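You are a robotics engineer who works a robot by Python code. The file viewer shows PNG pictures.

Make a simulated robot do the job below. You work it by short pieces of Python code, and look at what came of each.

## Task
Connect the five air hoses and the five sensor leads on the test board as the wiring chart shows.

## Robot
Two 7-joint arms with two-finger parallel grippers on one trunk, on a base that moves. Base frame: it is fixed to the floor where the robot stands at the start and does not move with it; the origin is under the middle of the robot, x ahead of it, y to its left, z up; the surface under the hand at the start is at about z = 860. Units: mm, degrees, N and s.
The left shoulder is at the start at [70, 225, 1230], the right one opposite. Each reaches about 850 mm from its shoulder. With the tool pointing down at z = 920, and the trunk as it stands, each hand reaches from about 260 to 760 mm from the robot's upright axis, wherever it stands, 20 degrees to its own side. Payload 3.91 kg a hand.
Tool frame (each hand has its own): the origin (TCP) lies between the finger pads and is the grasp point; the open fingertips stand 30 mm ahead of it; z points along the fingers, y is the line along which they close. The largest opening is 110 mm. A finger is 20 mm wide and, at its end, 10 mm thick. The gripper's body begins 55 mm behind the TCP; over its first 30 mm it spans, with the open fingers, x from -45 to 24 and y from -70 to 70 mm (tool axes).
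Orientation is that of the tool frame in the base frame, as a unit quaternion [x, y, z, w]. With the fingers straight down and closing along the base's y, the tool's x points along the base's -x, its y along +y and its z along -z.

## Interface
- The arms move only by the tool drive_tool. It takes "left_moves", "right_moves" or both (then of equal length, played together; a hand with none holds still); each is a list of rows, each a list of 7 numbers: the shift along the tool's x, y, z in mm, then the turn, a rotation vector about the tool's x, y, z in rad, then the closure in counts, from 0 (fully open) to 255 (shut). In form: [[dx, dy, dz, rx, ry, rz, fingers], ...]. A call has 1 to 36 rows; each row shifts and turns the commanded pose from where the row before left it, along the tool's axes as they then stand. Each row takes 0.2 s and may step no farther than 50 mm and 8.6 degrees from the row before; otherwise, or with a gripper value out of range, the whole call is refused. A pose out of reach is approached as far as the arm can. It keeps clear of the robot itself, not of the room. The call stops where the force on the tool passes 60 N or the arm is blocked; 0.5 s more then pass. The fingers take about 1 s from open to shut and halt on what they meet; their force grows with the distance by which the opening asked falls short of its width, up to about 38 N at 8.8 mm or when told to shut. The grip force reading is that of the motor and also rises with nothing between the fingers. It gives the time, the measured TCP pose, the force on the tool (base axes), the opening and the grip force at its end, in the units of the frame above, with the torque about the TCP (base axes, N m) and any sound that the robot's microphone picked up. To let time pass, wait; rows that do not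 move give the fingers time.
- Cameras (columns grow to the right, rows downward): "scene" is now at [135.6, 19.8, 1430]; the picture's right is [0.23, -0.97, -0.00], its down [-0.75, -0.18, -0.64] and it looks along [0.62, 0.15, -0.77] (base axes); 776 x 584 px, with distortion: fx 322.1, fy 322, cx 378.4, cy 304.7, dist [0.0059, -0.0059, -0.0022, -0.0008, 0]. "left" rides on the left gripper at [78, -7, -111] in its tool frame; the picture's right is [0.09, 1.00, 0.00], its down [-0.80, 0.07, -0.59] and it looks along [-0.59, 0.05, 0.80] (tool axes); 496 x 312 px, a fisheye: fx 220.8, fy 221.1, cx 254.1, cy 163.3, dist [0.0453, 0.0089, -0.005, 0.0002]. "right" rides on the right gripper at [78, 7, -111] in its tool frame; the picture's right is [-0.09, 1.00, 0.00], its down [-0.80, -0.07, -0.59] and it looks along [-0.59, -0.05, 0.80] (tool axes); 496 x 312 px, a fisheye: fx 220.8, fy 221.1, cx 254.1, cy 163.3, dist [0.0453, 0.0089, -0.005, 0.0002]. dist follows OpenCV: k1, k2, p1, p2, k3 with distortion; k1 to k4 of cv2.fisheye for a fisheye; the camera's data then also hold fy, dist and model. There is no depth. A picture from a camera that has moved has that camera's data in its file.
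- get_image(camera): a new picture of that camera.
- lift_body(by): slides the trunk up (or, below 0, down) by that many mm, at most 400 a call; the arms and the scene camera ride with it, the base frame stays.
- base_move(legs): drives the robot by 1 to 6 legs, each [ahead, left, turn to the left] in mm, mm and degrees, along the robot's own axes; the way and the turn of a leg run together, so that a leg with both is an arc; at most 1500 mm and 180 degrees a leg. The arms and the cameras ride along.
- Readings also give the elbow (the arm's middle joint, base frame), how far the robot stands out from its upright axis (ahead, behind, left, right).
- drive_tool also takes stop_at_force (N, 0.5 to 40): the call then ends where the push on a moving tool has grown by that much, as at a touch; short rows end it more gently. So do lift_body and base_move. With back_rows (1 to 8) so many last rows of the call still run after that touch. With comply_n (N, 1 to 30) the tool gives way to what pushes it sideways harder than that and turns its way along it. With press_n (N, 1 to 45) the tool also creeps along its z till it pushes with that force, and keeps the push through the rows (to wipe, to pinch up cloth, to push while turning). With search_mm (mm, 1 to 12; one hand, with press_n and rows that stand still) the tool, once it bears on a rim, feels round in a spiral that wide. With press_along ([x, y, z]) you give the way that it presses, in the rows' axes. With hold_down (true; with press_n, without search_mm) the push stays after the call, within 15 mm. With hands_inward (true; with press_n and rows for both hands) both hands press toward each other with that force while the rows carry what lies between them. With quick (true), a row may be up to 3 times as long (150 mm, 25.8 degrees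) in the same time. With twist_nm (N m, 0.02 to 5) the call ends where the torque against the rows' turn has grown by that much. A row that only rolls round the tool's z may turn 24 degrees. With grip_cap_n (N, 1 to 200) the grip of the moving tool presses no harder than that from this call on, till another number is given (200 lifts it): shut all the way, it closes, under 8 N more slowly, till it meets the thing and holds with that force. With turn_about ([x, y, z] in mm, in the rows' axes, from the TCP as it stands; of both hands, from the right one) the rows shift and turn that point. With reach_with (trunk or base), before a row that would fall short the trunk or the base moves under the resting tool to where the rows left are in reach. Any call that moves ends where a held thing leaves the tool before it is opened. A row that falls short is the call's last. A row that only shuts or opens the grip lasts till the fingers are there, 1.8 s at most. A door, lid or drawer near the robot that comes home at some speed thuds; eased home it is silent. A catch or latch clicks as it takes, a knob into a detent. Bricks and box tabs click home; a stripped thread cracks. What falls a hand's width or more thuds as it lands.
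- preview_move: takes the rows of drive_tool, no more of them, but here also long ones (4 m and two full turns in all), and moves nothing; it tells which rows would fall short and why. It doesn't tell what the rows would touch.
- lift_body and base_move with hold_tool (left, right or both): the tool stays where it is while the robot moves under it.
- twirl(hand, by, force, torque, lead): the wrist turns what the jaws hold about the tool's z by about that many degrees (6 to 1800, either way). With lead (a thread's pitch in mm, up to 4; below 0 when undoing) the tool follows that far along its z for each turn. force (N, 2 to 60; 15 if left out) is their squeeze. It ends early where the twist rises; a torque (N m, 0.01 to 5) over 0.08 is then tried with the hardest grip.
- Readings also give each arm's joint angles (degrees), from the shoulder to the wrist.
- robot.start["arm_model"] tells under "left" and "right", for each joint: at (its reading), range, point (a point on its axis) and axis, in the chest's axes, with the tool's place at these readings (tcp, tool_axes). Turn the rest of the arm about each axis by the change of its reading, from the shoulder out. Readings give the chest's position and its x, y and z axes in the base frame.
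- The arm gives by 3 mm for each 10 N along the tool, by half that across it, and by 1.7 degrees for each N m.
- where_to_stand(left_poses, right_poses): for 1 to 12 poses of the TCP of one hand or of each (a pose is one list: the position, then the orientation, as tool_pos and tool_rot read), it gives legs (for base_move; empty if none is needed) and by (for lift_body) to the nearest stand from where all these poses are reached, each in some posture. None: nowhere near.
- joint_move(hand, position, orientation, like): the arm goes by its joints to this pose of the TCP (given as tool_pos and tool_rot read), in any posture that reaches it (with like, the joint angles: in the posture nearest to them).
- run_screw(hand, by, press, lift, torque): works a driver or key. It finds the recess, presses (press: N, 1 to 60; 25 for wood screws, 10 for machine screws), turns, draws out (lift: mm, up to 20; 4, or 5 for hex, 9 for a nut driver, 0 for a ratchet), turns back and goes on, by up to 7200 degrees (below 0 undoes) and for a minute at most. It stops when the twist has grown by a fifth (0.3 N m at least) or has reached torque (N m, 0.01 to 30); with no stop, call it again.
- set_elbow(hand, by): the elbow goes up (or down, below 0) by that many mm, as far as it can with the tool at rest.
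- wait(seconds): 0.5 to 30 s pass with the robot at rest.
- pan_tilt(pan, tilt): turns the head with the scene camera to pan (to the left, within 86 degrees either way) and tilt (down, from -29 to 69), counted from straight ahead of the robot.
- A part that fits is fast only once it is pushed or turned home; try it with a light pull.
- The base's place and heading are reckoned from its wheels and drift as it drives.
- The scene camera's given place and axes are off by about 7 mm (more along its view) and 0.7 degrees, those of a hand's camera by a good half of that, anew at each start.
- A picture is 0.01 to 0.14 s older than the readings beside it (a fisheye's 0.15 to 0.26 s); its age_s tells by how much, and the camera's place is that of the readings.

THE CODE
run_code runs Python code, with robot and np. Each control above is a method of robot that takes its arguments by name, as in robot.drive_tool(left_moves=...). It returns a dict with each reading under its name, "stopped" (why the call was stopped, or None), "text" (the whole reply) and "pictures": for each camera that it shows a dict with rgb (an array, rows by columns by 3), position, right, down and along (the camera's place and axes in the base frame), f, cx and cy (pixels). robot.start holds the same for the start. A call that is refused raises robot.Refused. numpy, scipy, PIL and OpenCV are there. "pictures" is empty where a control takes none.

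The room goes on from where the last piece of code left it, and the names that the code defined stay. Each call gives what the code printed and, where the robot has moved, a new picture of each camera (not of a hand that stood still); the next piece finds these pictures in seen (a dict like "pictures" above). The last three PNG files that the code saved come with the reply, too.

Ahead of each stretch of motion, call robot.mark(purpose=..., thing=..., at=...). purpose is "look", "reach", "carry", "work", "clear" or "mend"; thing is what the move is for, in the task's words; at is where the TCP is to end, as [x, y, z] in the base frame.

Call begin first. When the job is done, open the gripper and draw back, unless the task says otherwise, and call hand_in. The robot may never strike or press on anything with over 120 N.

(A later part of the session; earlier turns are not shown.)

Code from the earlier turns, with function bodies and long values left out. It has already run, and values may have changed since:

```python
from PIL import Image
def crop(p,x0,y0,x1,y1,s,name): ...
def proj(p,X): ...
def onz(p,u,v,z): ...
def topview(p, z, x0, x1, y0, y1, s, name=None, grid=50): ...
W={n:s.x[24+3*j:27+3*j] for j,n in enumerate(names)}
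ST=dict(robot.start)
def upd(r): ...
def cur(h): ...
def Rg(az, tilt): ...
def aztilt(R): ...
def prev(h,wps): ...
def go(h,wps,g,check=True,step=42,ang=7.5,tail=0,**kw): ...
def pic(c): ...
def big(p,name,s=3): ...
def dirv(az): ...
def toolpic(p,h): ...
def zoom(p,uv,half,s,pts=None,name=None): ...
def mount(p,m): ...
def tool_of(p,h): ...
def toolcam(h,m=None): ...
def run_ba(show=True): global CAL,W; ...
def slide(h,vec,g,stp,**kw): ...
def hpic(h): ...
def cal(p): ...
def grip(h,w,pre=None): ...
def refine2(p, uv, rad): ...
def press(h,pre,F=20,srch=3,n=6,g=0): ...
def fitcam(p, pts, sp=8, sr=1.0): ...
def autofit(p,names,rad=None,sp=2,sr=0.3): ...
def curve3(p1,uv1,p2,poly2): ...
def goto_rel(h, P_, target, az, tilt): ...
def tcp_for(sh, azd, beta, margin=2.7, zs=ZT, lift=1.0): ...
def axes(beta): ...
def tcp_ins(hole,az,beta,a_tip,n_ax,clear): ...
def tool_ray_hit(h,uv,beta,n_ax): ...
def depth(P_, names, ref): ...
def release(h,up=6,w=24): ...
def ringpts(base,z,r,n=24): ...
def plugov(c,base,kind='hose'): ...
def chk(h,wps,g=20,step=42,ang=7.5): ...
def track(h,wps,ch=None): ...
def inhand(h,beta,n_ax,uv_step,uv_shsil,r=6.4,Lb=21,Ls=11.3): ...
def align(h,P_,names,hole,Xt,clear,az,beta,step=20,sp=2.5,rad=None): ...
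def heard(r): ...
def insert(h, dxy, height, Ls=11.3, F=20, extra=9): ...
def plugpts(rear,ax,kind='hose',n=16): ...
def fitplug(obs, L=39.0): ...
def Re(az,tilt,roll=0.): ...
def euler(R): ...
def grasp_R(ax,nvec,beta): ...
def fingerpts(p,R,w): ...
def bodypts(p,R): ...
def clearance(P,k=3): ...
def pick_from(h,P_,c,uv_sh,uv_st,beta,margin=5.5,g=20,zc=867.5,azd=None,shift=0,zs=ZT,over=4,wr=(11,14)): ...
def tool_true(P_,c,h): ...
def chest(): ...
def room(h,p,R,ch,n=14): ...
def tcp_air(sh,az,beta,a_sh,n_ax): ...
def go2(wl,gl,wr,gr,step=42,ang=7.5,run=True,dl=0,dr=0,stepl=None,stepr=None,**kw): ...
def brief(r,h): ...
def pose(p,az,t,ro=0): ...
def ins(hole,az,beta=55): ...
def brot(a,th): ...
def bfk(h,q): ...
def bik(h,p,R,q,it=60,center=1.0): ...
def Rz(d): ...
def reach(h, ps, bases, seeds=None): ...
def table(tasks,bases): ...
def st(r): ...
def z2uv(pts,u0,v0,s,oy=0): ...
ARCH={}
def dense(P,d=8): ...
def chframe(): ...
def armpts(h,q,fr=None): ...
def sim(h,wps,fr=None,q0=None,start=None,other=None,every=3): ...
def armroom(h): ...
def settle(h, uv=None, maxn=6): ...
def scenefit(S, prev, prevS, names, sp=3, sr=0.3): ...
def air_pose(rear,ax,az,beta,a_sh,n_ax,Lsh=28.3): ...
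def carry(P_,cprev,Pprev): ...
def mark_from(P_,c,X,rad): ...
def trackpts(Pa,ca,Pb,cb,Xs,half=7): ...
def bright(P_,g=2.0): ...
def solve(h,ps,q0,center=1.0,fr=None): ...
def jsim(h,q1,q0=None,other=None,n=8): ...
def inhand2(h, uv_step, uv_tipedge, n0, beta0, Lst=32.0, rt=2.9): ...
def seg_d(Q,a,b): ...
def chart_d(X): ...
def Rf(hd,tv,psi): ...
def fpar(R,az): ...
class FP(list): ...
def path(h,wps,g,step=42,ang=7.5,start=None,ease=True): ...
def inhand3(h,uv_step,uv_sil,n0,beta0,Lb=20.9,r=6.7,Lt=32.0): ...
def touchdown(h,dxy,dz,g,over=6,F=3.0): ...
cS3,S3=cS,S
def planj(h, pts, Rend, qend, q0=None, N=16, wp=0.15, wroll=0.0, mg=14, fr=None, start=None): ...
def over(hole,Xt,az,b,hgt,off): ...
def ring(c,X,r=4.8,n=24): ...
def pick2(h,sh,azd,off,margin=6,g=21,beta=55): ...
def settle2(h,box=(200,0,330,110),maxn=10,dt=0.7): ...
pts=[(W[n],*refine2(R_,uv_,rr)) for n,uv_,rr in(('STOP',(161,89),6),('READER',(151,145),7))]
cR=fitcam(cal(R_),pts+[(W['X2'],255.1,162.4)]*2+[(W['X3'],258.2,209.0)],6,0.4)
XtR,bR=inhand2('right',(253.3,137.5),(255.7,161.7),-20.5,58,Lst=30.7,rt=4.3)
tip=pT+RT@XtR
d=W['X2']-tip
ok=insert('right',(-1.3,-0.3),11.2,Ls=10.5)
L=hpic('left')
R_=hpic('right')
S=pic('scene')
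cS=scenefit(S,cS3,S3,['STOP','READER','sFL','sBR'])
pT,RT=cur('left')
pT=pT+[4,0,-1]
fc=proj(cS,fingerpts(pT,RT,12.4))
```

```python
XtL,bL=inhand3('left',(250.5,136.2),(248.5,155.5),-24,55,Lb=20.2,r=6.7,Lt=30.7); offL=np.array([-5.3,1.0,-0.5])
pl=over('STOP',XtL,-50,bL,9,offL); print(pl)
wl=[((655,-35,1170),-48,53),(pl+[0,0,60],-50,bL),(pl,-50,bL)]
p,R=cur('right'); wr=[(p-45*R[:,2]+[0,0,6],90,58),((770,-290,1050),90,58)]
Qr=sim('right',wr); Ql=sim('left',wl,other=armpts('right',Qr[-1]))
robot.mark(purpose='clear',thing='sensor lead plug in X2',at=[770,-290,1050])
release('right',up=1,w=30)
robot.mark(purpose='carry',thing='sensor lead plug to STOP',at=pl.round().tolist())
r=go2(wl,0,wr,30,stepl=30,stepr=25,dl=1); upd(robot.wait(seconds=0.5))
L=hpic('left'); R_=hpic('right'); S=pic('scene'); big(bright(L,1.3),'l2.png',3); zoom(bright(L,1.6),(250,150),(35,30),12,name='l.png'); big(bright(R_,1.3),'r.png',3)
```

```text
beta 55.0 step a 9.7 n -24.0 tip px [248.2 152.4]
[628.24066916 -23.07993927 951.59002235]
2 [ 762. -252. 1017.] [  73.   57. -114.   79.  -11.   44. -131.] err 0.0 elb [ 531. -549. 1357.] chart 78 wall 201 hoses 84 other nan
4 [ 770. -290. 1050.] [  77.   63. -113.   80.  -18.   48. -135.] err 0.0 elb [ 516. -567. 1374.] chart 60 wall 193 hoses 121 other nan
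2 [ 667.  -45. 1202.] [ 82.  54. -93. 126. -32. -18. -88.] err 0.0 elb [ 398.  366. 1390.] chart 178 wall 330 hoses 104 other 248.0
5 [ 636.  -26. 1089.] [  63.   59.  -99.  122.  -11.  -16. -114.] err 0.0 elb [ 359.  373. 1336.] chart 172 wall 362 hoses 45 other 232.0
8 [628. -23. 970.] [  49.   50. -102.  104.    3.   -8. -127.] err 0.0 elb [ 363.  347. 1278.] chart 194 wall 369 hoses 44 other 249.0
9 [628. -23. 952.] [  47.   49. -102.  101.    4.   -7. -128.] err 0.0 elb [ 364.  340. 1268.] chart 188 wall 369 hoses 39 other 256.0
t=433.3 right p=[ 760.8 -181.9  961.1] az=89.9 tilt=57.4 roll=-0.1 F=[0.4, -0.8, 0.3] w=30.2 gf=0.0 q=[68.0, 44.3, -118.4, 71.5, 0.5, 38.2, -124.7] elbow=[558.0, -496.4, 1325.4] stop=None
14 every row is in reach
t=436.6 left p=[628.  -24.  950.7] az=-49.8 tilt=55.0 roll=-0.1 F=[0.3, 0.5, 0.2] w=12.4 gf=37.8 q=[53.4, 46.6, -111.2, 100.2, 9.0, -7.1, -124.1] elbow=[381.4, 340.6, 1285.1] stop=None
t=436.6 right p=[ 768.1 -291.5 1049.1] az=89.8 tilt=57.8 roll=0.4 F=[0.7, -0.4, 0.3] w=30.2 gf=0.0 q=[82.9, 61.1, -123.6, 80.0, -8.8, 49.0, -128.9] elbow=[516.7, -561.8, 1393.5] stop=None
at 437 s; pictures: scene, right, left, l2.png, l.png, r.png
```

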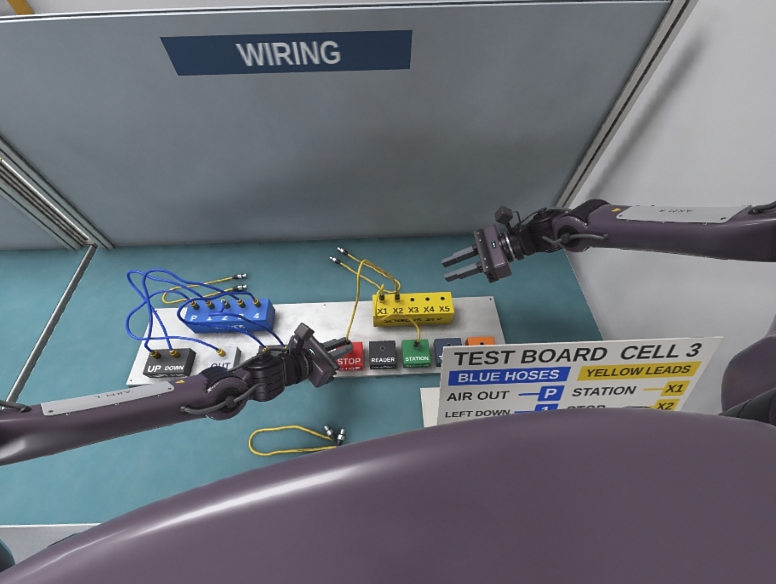

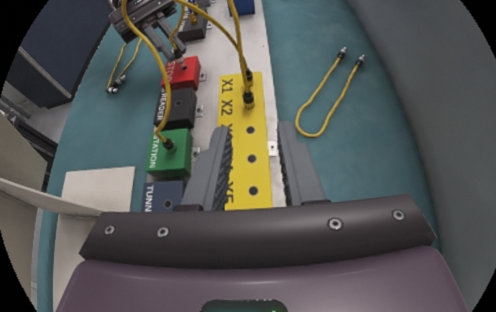

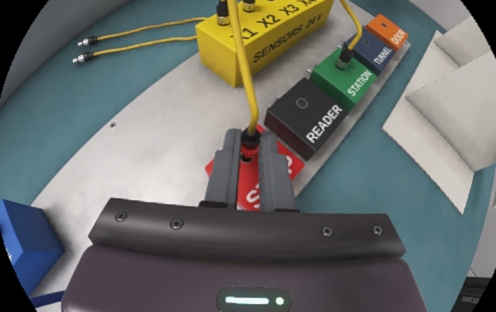

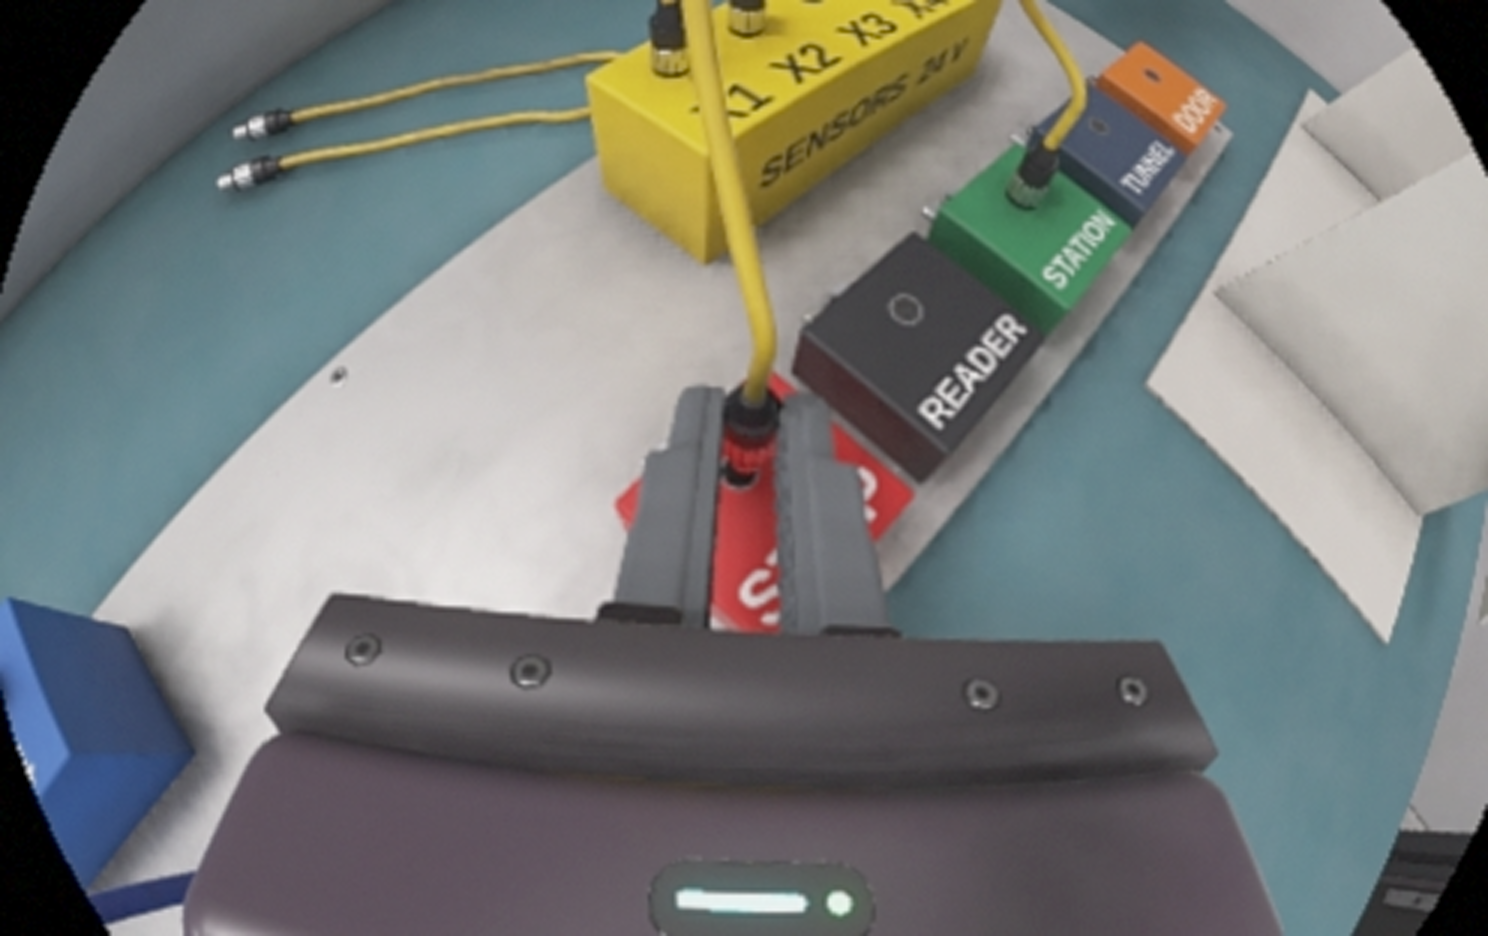

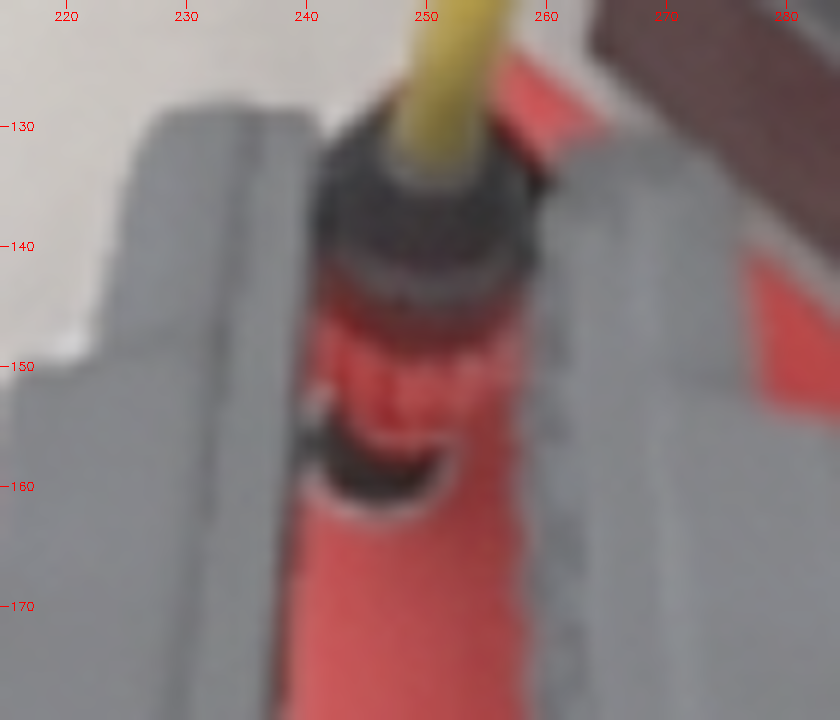

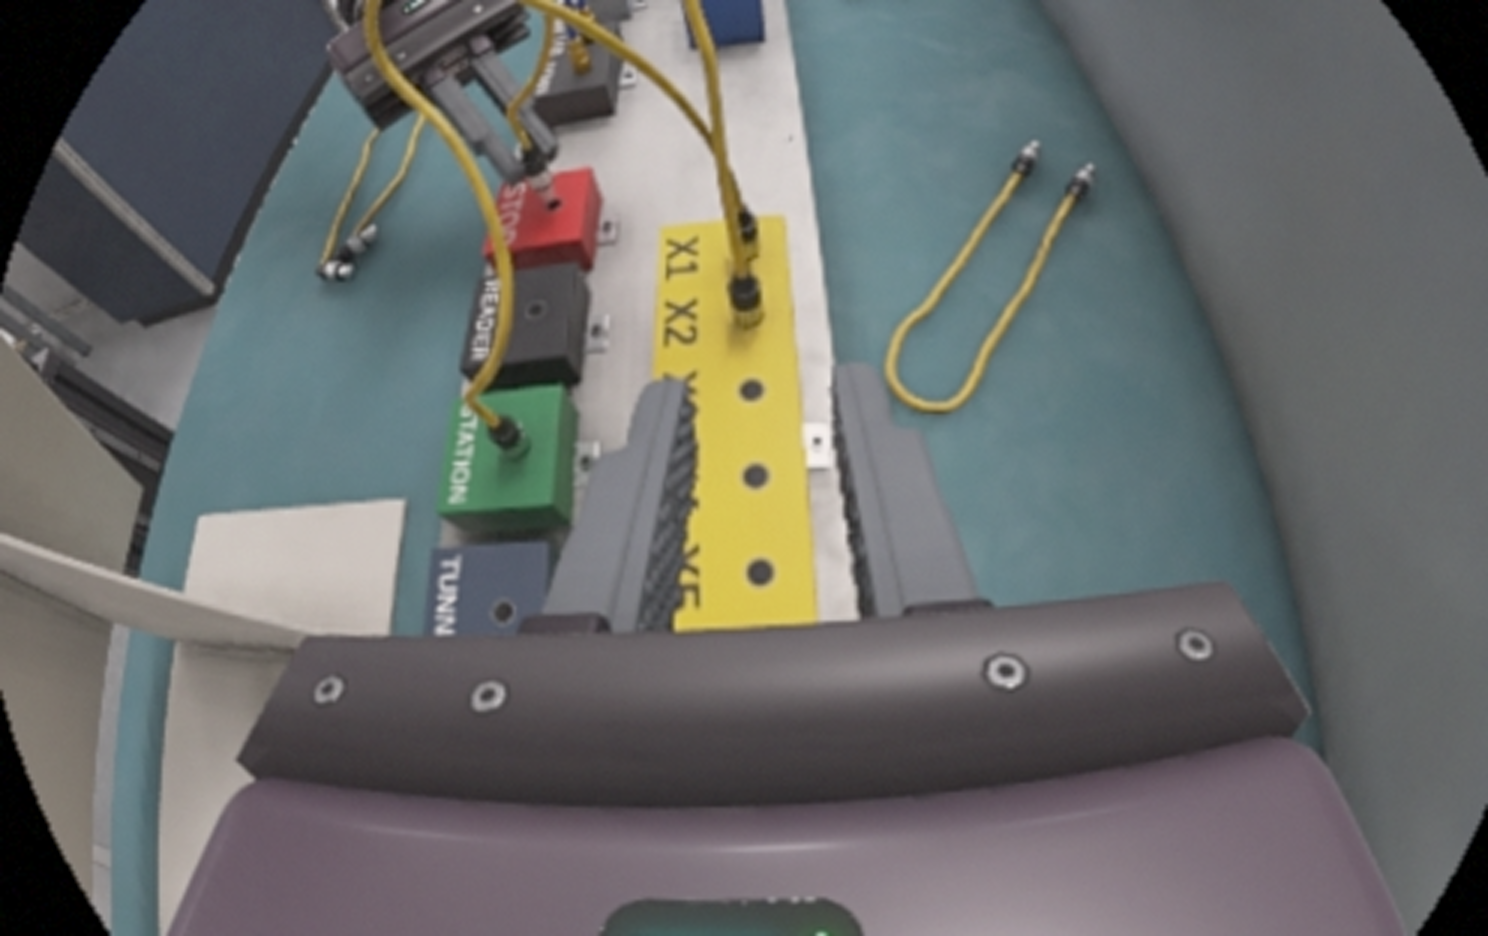

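```python
pts=[(W[n],*refine2(L,uv_,rr)) for n,uv_,rr in(('READER',(301.5,102.8),8),('TUNNEL',(366,41.5),4),('DOOR',(384,24.7),4),('sBM',(112.3,124.8),4))]; print([np.round(p_[1:],1) for p_ in pts])
cL=fitcam(cal(L),pts+[(W['STOP'],246.2,156.5)]*3,5,0.4)
XtL,bL=inhand2('left',(250.4,136.2),(248.6,157.1),-24,55,Lst=30.7,rt=4.3); print(XtL)
pT,RT=tool_true(L,cL,'left'); tip=pT+RT@XtL; print('tip',tip,'hole - tip',W['STOP']-tip,'off',cur('left')[0]-pT)
cR=autofit(cal(R_),['X3','X4','X5','TUNNEL','READER'],rad=5,sp=4,sr=0.6); cR=autofit(cR,['X3','X4','X5','TUNNEL','READER'])
a_,n_=axes(bL); pp=pT+plugpts(XtL-38*a_,a_,'lead',10)@RT.T
im=np.hstack([zoom(bright(R_,1.5),(180,59),(15,16),22,pts=np.vstack([proj(cR,pp[[*range(0,10),*range(30,40),*range(50,60)]]),ring(cR,W['STOP'],4.6,12)])),zoom(bright(R_,1.5),(180,59),(15,16),22)]); Image.fromarray(im).save('r.png')
```

```text
[array([301.4, 102.8]), array([365.7,  41.8]), array([383.5,  24.6]), array([112.3, 124.7])]
  cam fix [ 5.66 -1.53  0.86 -0.06  0.04  0.19] res [0.3, 0.2, 0.2, 0.1, 0.1, 0.1, 0.1]
beta 54.75 step a 9.8 n -24.0 y [0.3 0.7]
[-19.23404001   0.6614466   42.92993708]
tip [647.94762014 -44.22948342 911.47397158] hole - tip [ 0.70109775  1.49692732 -8.75133843] off [-4.90169938  1.31391677 -0.97429455]
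  cam fix [ 4.66 -0.36  0.73 -0.13 -0.21  0.02] res [0.1, 0.0, 0.1, 0.1, 0.1]
  cam fix [ 0.07  0.06  0.1  -0.02  0.02 -0.01] res [0.1, 0.0, 0.1, 0.1, 0.1]
at 437 s; pictures: r.png
```

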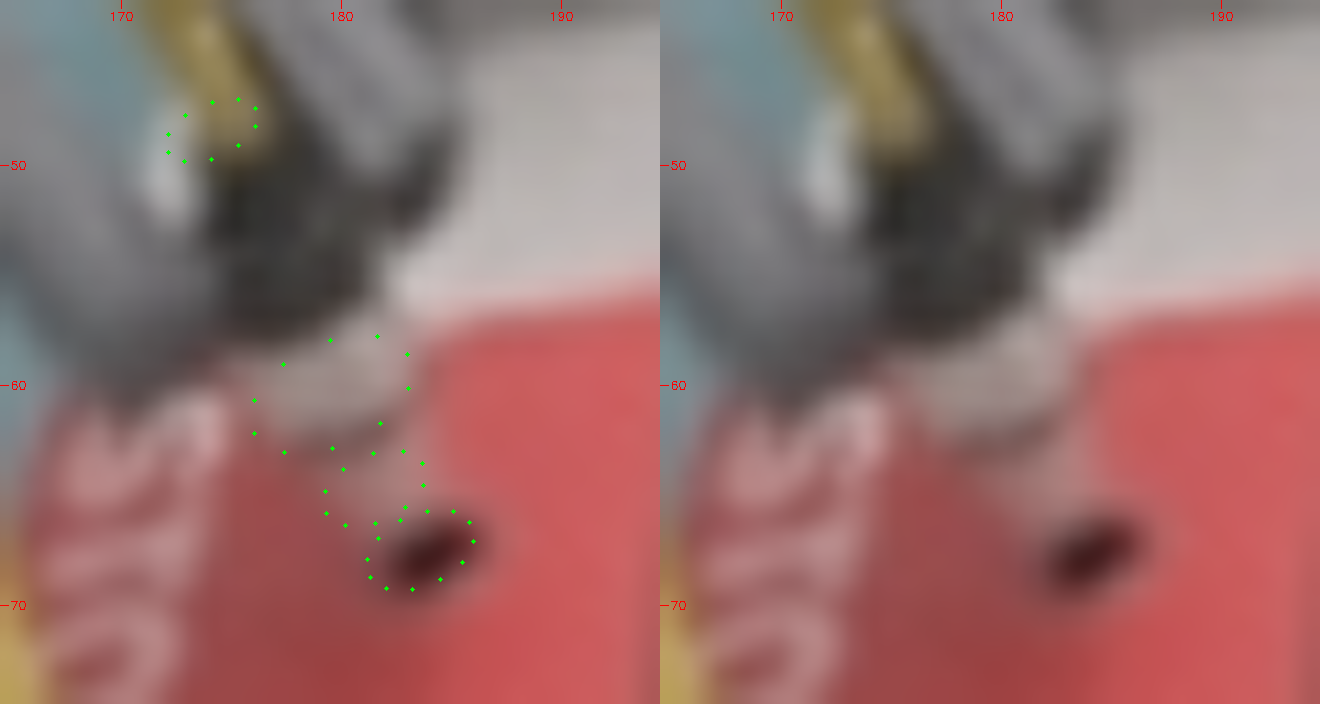

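```python
robot.mark(purpose='work',thing='sensor lead plug into STOP',at=(cur('left')[0]+[0.7,1.5,-19]).round().tolist())
ok=insert('left',(0.6,1.5),8.7,Ls=10.5); print(ok)
L=hpic('left'); R_=hpic('right'); S=pic('scene'); zoom(bright(L,1.6),(250,150),(35,30),12,name='l.png'); zoom(bright(R_,1.5),(180,62),(20,18),22,name='r.png')
```

```text
t=439.9 left p=[628.9 -21.8 936.6] az=-49.4 tilt=55.3 roll=-1.0 F=[-1.8, -1.4, -0.8] w=12.4 gf=37.9 q=[52.0, 45.3, -111.1, 97.0, 9.8, -4.9, -124.1] elbow=[378.4, 332.9, 1279.3] stop=stopped in row 10 (left hand): the force on the tool changed by as much as was asked; the commanded pose now lies on the row's line, as far along as the tool got
   > stopped in row 10 (left hand): the force on the tool changed by as much as was asked; the commanded pose now lies on the row's line, as far along as the tool got
tip depth 5.6
t=442.4 left p=[628.8 -21.4 930.3] az=-50.4 tilt=55.9 roll=-0.2 F=[-3.6, -0.2, 1.6] w=12.4 gf=37.5 q=[51.1, 44.6, -111.1, 95.5, 10.9, -3.8, -125.0] elbow=[381.1, 328.9, 1268.4] stop=stopped in row 9 (left hand): the force on the tool changed by as much as was asked; the commanded pose now lies on the row's line, as far along as the tool got
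   > heard: snap
   > stopped in row 9 (left hand): the force on the tool changed by as much as was asked; the commanded pose now lies on the row's line, as far along as the tool got
tip depth 11.9
True
at 442 s; pictures: scene, left, l.png, r.png
```

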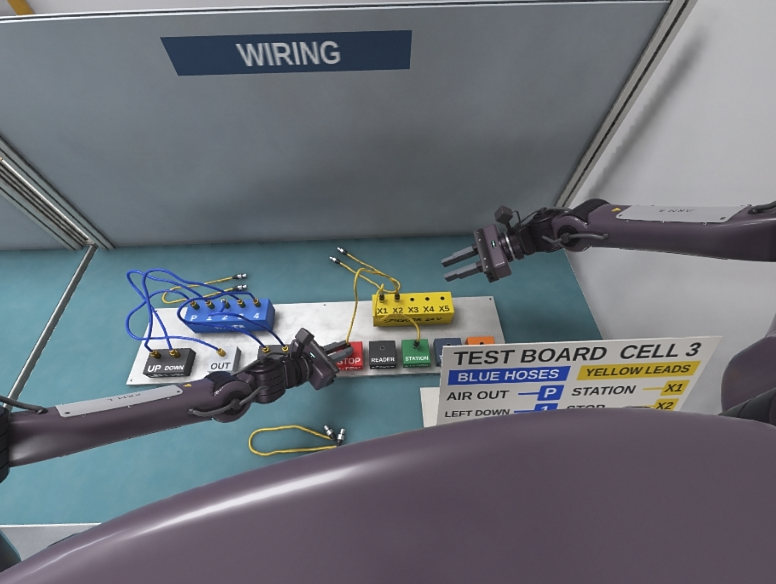

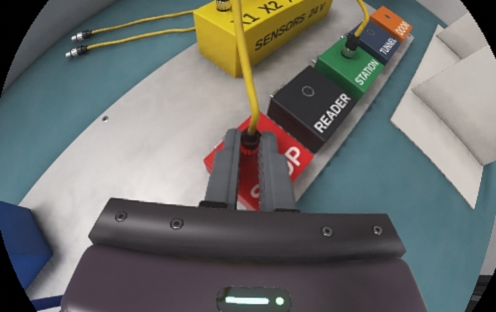

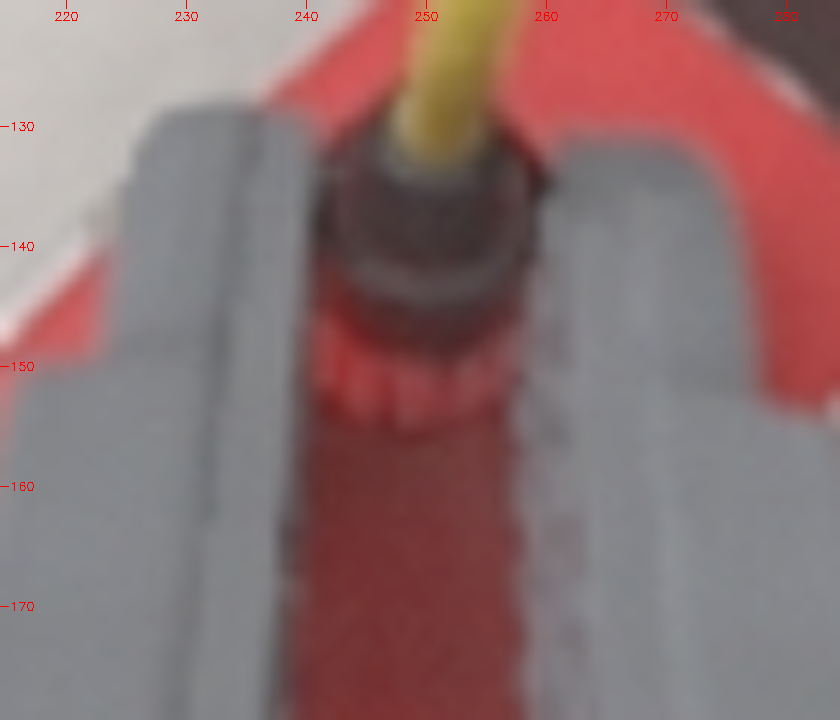

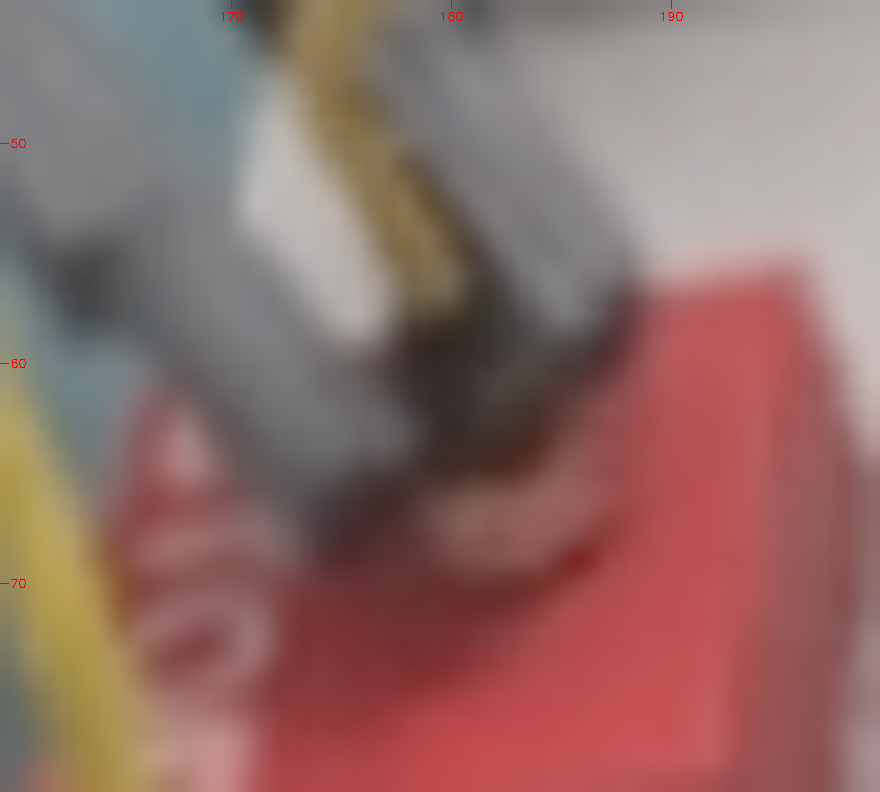

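```python
B0=[(213.9,-124.5,9.7,1417)]
AR1=dense(ARCH['L1'])
def probe(h,hole,az,tilt,bases=B0):
    mg,dc,dw,el,q=reach(h,(ins(hole,az),az,tilt),bases); Ap=armpts(h,q[0]); da=(np.linalg.norm(Ap[:,None,:3]-AR1[None],axis=2)-Ap[:,None,3]).min()
    print(h,hole,az,tilt,'margin',mg.round(),'chart',round((chart_d(Ap[:,:3])-Ap[:,3]).min()),'wall',dw.round(),'lead1',round(da),'elb',el[0].round(),'q',q[0].round())
for az in(80,90,100,110,120,135): 
    for t in(58,45): probe('right','DOOR',az,t)
for az in(-60,-70,-78,-90): probe('left','DOOR',az,55)
for az in(-30,-40,-50,-60): probe('left','TUNNEL',az,55)
for az in(90,110,130): probe('right','TUNNEL',az,58)
for az in(0,-15,-30,-45): probe('left','READER',az,55)
```

```text
right DOOR 80 58 margin [33.] chart -28 wall [336.] lead1 153 elb [ 442. -600. 1342.] q [  47.   74. -107.   82.    4.   45. -139.]
right DOOR 80 45 margin [27.] chart -20 wall [333.] lead1 156 elb [ 437. -606. 1360.] q [  52.   77. -105.   90.  -14.   31. -145.]
right DOOR 90 58 margin [27.] chart -10 wall [313.] lead1 155 elb [ 468. -587. 1341.] q [  57.   70. -116.   76.   -3.   53. -145.]
right DOOR 90 45 margin [19.] chart 4 wall [313.] lead1 158 elb [ 459. -596. 1358.] q [  61.   73. -112.   85.  -21.   37. -153.]
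right DOOR 100 58 margin [21.] chart 19 wall [281.] lead1 153 elb [ 498. -568. 1342.] q [  65.   63. -126.   70.   -6.   61. -150.]
right DOOR 100 45 margin [12.] chart 24 wall [286.] lead1 156 elb [ 489. -579. 1361.] q [  70.   67. -122.   80.  -25.   43. -160.]
right DOOR 110 58 margin [11.] chart 44 wall [251.] lead1 152 elb [ 528. -542. 1343.] q [  71.   56. -136.   64.   -4.   68. -152.]
right DOOR 110 45 margin [10.] chart -1 wall [260.] lead1 154 elb [ 476. -554. 1279.] q [ 36.  58. -61.  62. -74.  29. 162.]
right DOOR 120 58 margin [13.] chart 50 wall [222.] lead1 151 elb [ 561. -472. 1290.] q [  61.   40. -119.   37.  -71.   75.  147.]
right DOOR 120 45 margin [11.] chart 35 wall [235.] lead1 153 elb [ 518. -532. 1299.] q [ 53.  54. -86.  57. -73.  39. 155.]
right DOOR 135 58 margin [14.] chart 15 wall [184.] lead1 150 elb [ 537. -457. 1242.] q [  50.   35. -131.   21.   67.  101.  -96.]
right DOOR 135 45 margin [10.] chart 74 wall [203.] lead1 152 elb [ 566. -482. 1315.] q [  66.   42. -113.   48.  -74.   51.  144.]
left DOOR -60 55 margin [18.] chart -2 wall [372.] lead1 21 elb [ 460.   99. 1201.] q [  44.   -5. -104.   64.   -2.  -16. -123.]
left DOOR -70 55 margin [17.] chart 3 wall [354.] lead1 12 elb [ 473.   98. 1214.] q [  48.   -6. -104.   60.   -8.   -6. -125.]
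left DOOR -78 55 margin [15.] chart 13 wall [339.] lead1 18 elb [ 482.   91. 1225.] q [  51.   -8. -105.   56.  -12.    4. -127.]
left DOOR -90 55 margin [10.] chart 33 wall [313.] lead1 -3 elb [ 492.   65. 1244.] q [  54.  -13. -109.   45.  -17.   20. -130.]
left TUNNEL -30 55 margin [24.] chart -9 wall [414.] lead1 32 elb [ 439.  128. 1183.] q [  40.    1. -110.   76.   24.  -45. -119.]
left TUNNEL -40 55 margin [28.] chart 3 wall [403.] lead1 19 elb [ 443.  151. 1189.] q [  42.    5. -108.   78.   15.  -35. -120.]
left TUNNEL -50 55 margin [31.] chart 13 wall [389.] lead1 8 elb [ 450.  166. 1198.] q [  44.    8. -106.   79.    7.  -26. -122.]
left TUNNEL -60 55 margin [32.] chart 25 wall [373.] lead1 1 elb [ 461.  174. 1210.] q [  48.    9. -105.   77.    0.  -15. -123.]
right TUNNEL 90 58 margin [28.] chart -8 wall [314.] lead1 75 elb [ 479. -577. 1330.] q [  55.   66. -112.   84.   -5.   42. -144.]
right TUNNEL 110 58 margin [19.] chart 46 wall [251.] lead1 72 elb [ 537. -532. 1337.] q [  69.   54. -128.   72.  -11.   58. -152.]
right TUNNEL 130 58 margin [11.] chart 67 wall [196.] lead1 70 elb [ 580. -429. 1288.] q [  63.   31. -118.   38.  -73.   70.  148.]
left READER 0 55 margin [17.] chart 34 wall [430.] lead1 46 elb [ 480.  170. 1231.] q [  54.    6. -130.   88.   36.  -74.  -92.]
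left READER -15 55 margin [35.] chart 75 wall [426.] lead1 42 elb [ 410.  228. 1189.] q [  39.   21. -112.   92.   42.  -49. -125.]
left READER -30 55 margin [40.] chart 95 wall [415.] lead1 39 elb [ 399.  266. 1205.] q [  40.   29. -107.   96.   25.  -35. -125.]
left READER -45 55 margin [42.] chart 114 wall [397.] lead1 35 elb [ 402.  287. 1225.] q [  44.   33. -105.   95.   11.  -20. -126.]
at 442 s; pictures: none, as the robot has not moved
```

```python
cS=scenefit(S,cS3,S3,['X3','X4','X5','READER','sFL','sBR'])
topview(dict(cS,rgb=bright(S,1.3)['rgb']),863.5,380,540,-60,220,4.5,name='s.png',grid=20)
q0=np.array(ST['left_joint angles'])
for ps in[((434,105,892),-90,0),((434,105,892),-90,10),((434,105,892),-80,10),((434,105,892),90,0),((434,105,892),90,-10),((800,-170,1380),20,0,-45),((800,-170,1380),0,10,-35),((810,-175,1190),20,0,-45),((770,-205,1195),-45,20,-10),((770,-205,1195),-30,15,-25)]:
    mg,dc,dw,el,q=reach('left',ps,B0); print(ps,mg.round(),dc.round(),dw.round(),el.round(),q.round())
```

```text
cam fix [ 3.16 -2.45 -6.02  0.4  -0.13 -0.44] res [0.2, 0.1, 0.5, 0.5, 0.2, 0.3]
  cam fix [-0.3  -1.19  0.43 -0.09  0.05  0.32] res [0.1, 0.1, 0.4, 0.2, 0.1, 0.2]
((434, 105, 892), -90, 0) [30.] [268.] [530.] [[ 363.  360. 1291.]] [[  52.   53. -107.  114.  -52.  -39. -138.]]
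((434, 105, 892), -90, 10) [23.] [288.] [530.] [[ 339.  378. 1310.]] [[  54.   59. -110.  115.  -40.  -28. -149.]]
((434, 105, 892), -80, 10) [28.] [288.] [536.] [[ 326.  380. 1305.]] [[  49.   61. -106.  116.  -39.  -30. -142.]]
((434, 105, 892), 90, 0) [30.] [268.] [530.] [[ 346.  361. 1279.]] [[ 46.  54. -99. 114. -54. -41.  39.]]
((434, 105, 892), 90, -10) [30.] [288.] [530.] [[ 313.  378. 1293.]] [[ 42.  61. -96. 114. -44. -30.  27.]]
((800, -170, 1380), 20, 0, -45) [35.] [352.] [194.] [[ 510.  199. 1538.]] [[ 115.   12. -100.   75.  -42.   31.    5.]]
((800, -170, 1380), 0, 10, -35) [26.] [364.] [183.] [[ 506.  154. 1568.]] [[ 121.    3. -110.   65.  -42.   45.  -15.]]
((810, -175, 1190), 20, 0, -45) [34.] [252.] [184.] [[ 537.  199. 1404.]] [[ 88.  11. -94.  72. -42.  13. -14.]]
((770, -205, 1195), -45, 20, -10) [16.] [224.] [210.] [[ 547.  107. 1462.]] [[  99.   -7. -101.   62.  -61.   18.  -72.]]
((770, -205, 1195), -30, 15, -25) [18.] [236.] [193.] [[ 547.  115. 1461.]] [[ 100.   -5. -105.   59.  -54.   32.  -58.]]
at 442 s; pictures: s.png
```

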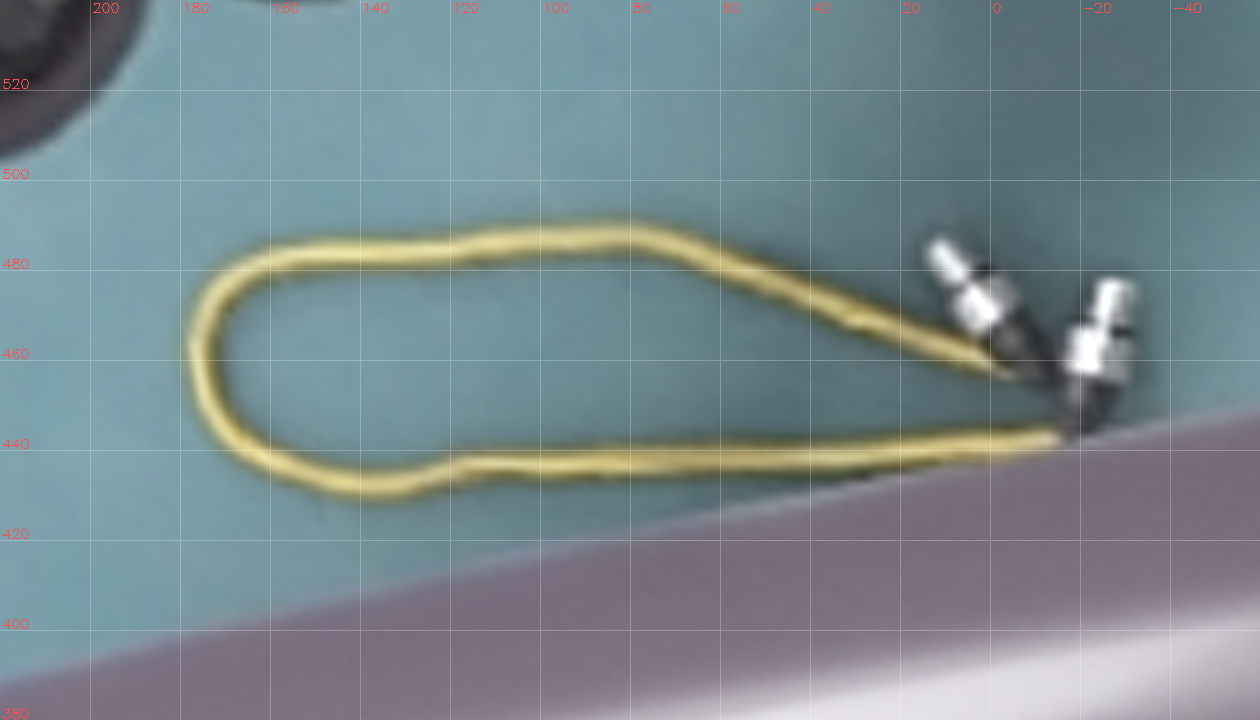

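```python
p,R=cur('left'); pc=np.array([432,104,891.])
wl=[(p-50*R[:,2]+[0,0,8],-50,55,0,28),((520,70,985),-68,43,0,24),(pc+[0,12,55],-88,28,0,20)]
Ql=sim('left',wl); chk('left',wl)
robot.mark(purpose='clear',thing='sensor lead plug in STOP',at=(p-50*R[:,2]).round().tolist())
release('left',up=1.5,w=28)
robot.mark(purpose='reach',thing='cable of sensor lead DOOR-X3',at=pc.tolist())
r=go('left',wl,20,step=32,tail=1)
L=hpic('left'); S=pic('scene'); R_=hpic('right'); big(bright(L,1.3),'l.png',3); crop(S,300,240,520,390,6,'s.png')
```

```text
2 [568.  39. 979.] [  53.   64. -107.  113.   -2.   -2. -131.] err 0.0 elb [ 316.  384. 1325.] chart 239 wall 421 hoses 63 other nan
5 [494.  85. 982.] [  57.   74. -105.  119.  -25.    2. -144.] err 0.0 elb [ 279.  399. 1359.] chart 275 wall 476 hoses 102 other nan
8 [432. 116. 946.] [  53.   75. -105.  119.  -35.   -4. -159.] err 0.0 elb [ 271.  400. 1358.] chart 290 wall 531 hoses 141 other nan
9 1 every row is in reach
t=443.4 left p=[628.8 -21.4 930.1] az=-50.2 tilt=55.3 roll=-0.3 F=[-0.9, 0.5, 0.0] w=28.3 gf=0.0 q=[51.3, 44.7, -111.0, 95.9, 10.3, -4.6, -124.8] elbow=[377.6, 331.3, 1275.2] stop=None
t=446.6 left p=[433.1 115.  948.3] az=-87.6 tilt=27.7 roll=-0.0 F=[0.1, 0.2, 0.1] w=20.3 gf=0.1 q=[68.3, 73.0, -122.5, 119.1, -29.8, -3.8, -155.9] elbow=[289.4, 399.4, 1373.4] stop=None
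at 447 s; pictures: scene, left, l.png, s.png
```

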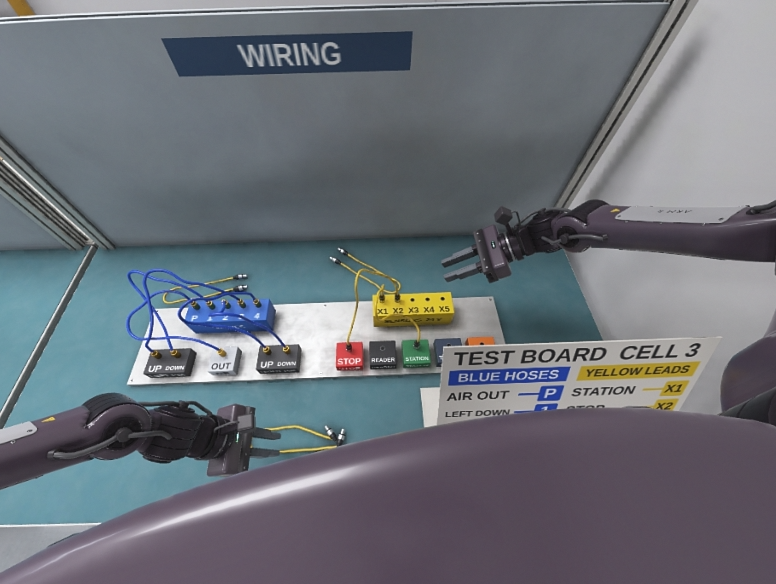

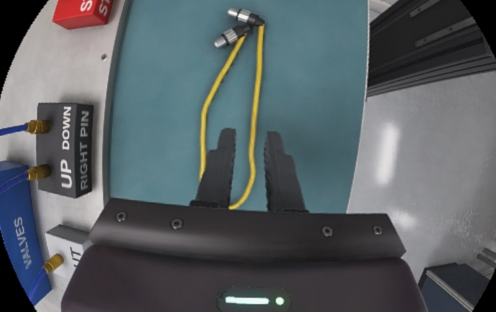

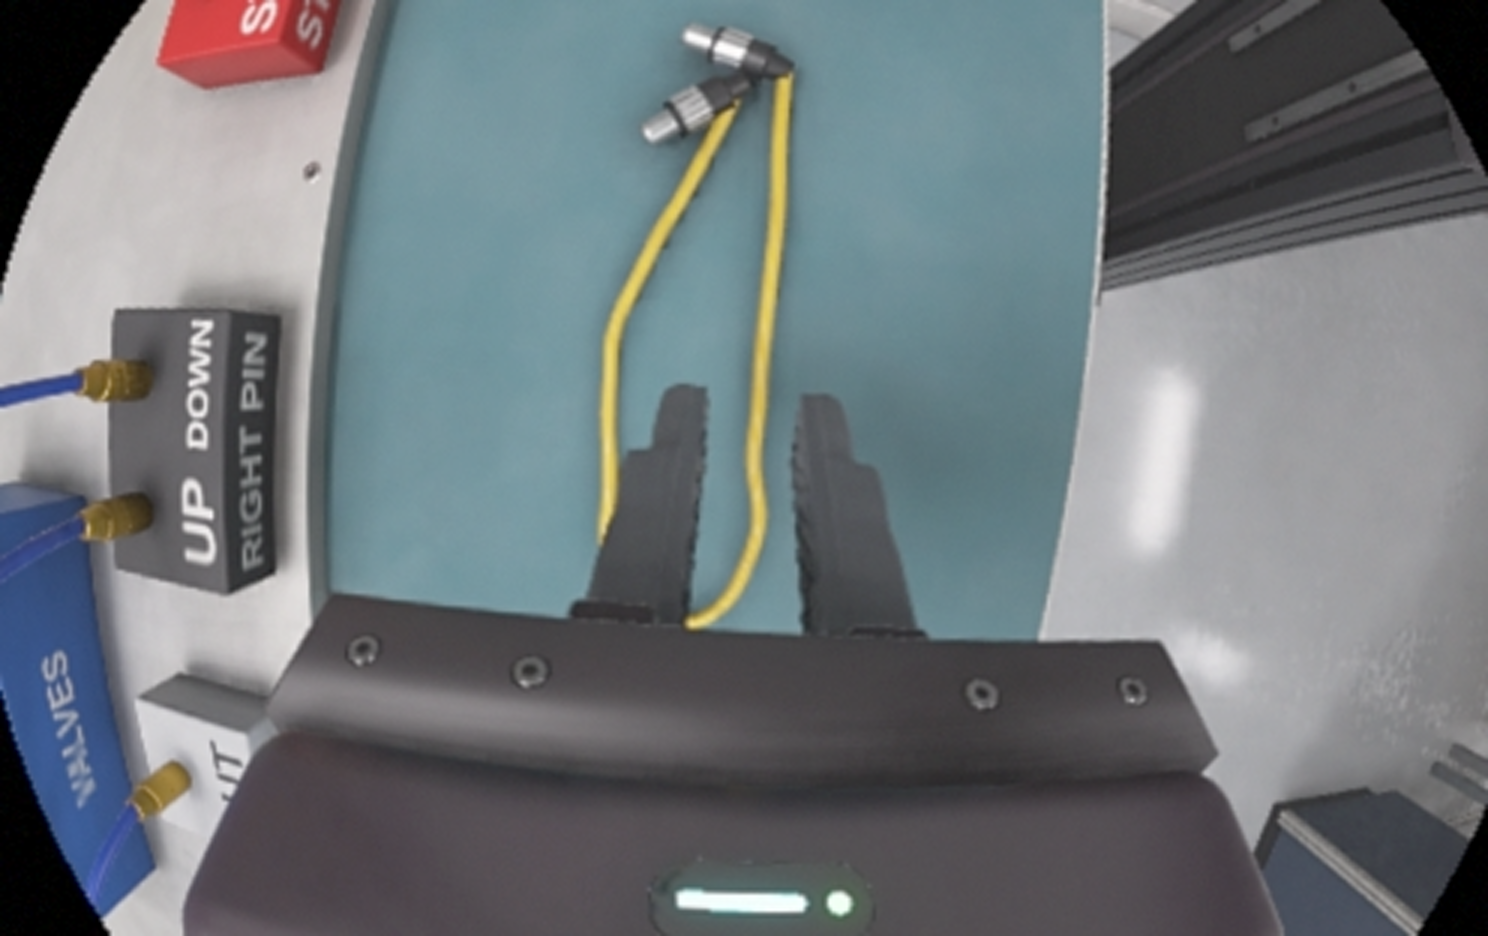

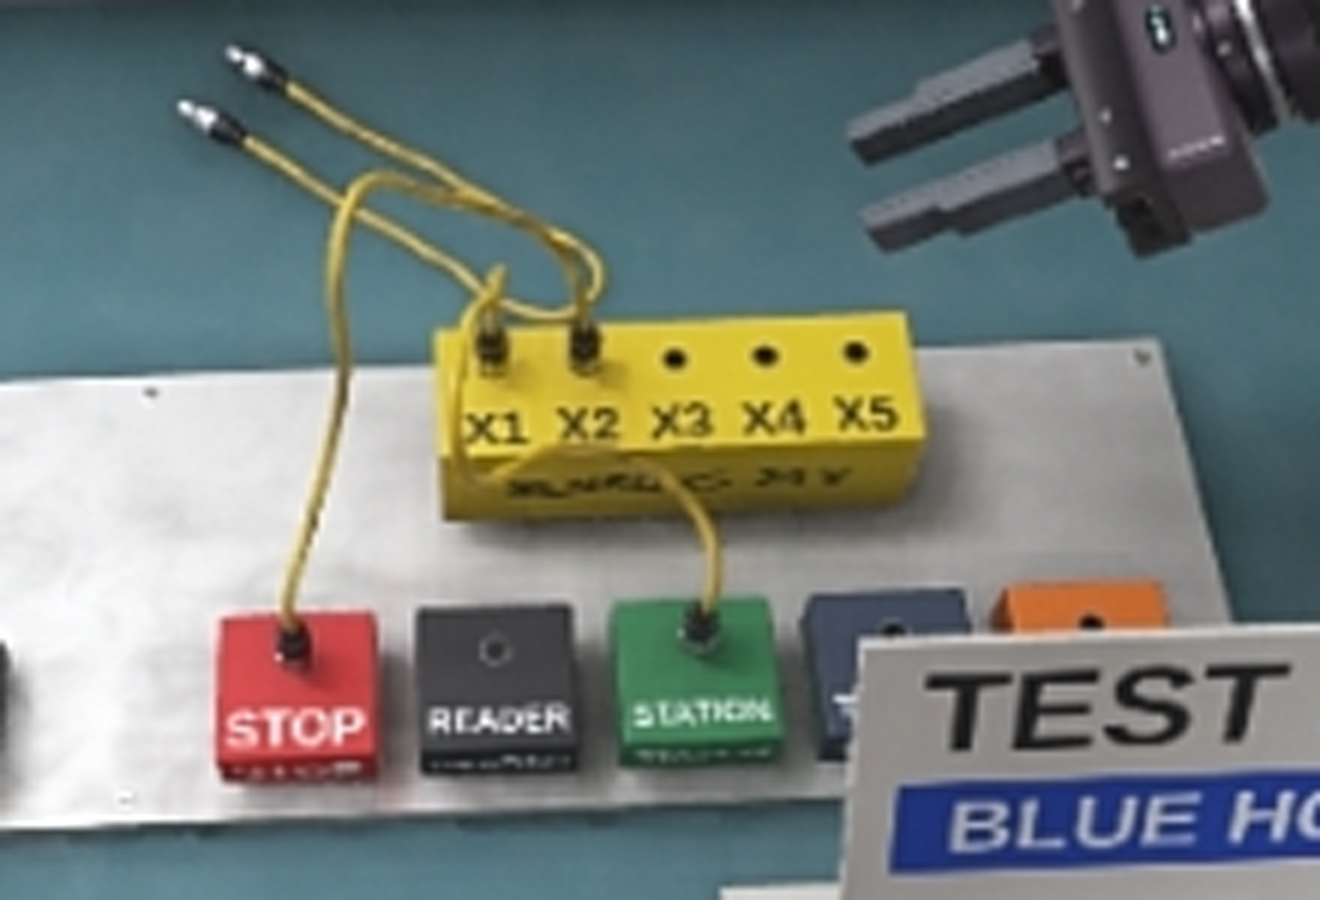

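```python
L=hpic('left'); zoom(bright(L,1.3),(242,28),(40,28),14,name='l.png')
cL=fitcam(cal(L),[(W['sFM'],*refine2(L,(103.5,56.5),4)),(W['RD']+[0,0,26.5],26.8,127.0),(W['RU']+[0,0,26.5],27.5,174),(W['AIR']+[0,0,26.5],45.5,267.5)],4,0.4)
pT,RT=tool_true(L,cL,'left'); print('off',cur('left')[0]-pT)
def cable_u(P,v,u0,hw=8):
    row=P['rgb'][v,int(u0)-hw:int(u0)+hw+1].astype(float); y=np.clip(row[:,0]-row[:,2]-10,0,None); return int(u0)-hw+(y*np.arange(2*hw+1)).sum()/y.sum(), (y>0.4*y.max()).sum()
for v in(30,60,90,120,135,150,165,180): u,w_=cable_u(L,v,256); print(v,round(u,1),w_,np.round(onz(cL,u,v,863.3),1))
cS=scenefit(S,cS3,S3,['X3','X4','X5','READER','sFL','sBR'])
poly=[(u,450+np.argmax((S['rgb'][440:460,u,0].astype(int)-S['rgb'][440:460,u,2]))-10) for u in range(282,334,3)]; print(poly)
for v in(40,60,90,110): print(curve3(cL,(cable_u(L,v,256)[0],v),cS,poly))
```

```text
cam fix [ 3.18 -1.86 -0.53  0.23 -0.17  0.17] res [0.6, 0.4, 0.8, 0.3]
off [-2.50448861  2.68530969 -0.84295298]
30 260.6 5 [437.5 -13.2 863.3]
60 259.2 5 [435.   19.9 863.3]
90 256.7 5 [433.7  51.  863.3]
120 253.4 5 [433.3  81.  863.3]
135 252.5 4 [432.3  95.8 863.3]
150 250.8 5 [432.1 110.8 863.3]
165 252.2 5 [429.  125.7 863.3]
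180 251.2 5 [428.2 141.1 863.3]
  cam fix [ 1.95 -4.62 -6.97  0.51 -0.26 -0.32] res [0.5, 0.0, 0.1, 0.9, 0.3, 1.1]
  cam fix [-0.33 -1.4   0.53 -0.05  0.07  0.26] res [0.2, 0.1, 0.1, 0.6, 0.1, 0.1]
[(282, np.int64(451)), (285, np.int64(451)), (288, np.int64(451)), (291, np.int64(450)), (294, np.int64(450)), (297, np.int64(450)), (300, np.int64(450)), (303, np.int64(450)), (306, np.int64(449)), (309, np.int64(449)), (312, np.int64(449)), (315, np.int64(449)), (318, np.int64(449)), (321, np.int64(448)), (324, np.int64(448)), (327, np.int64(447)), (330, np.int64(447)), (333, np.int64(446))]
(array([437.,   8., 885.]), np.float64(0.0))
(array([436.,  28., 887.]), np.float64(0.1))
(array([434.,  56., 890.]), np.float64(0.1))
(array([434.,  74., 895.]), np.float64(0.0))
at 447 s; pictures: l.png
```

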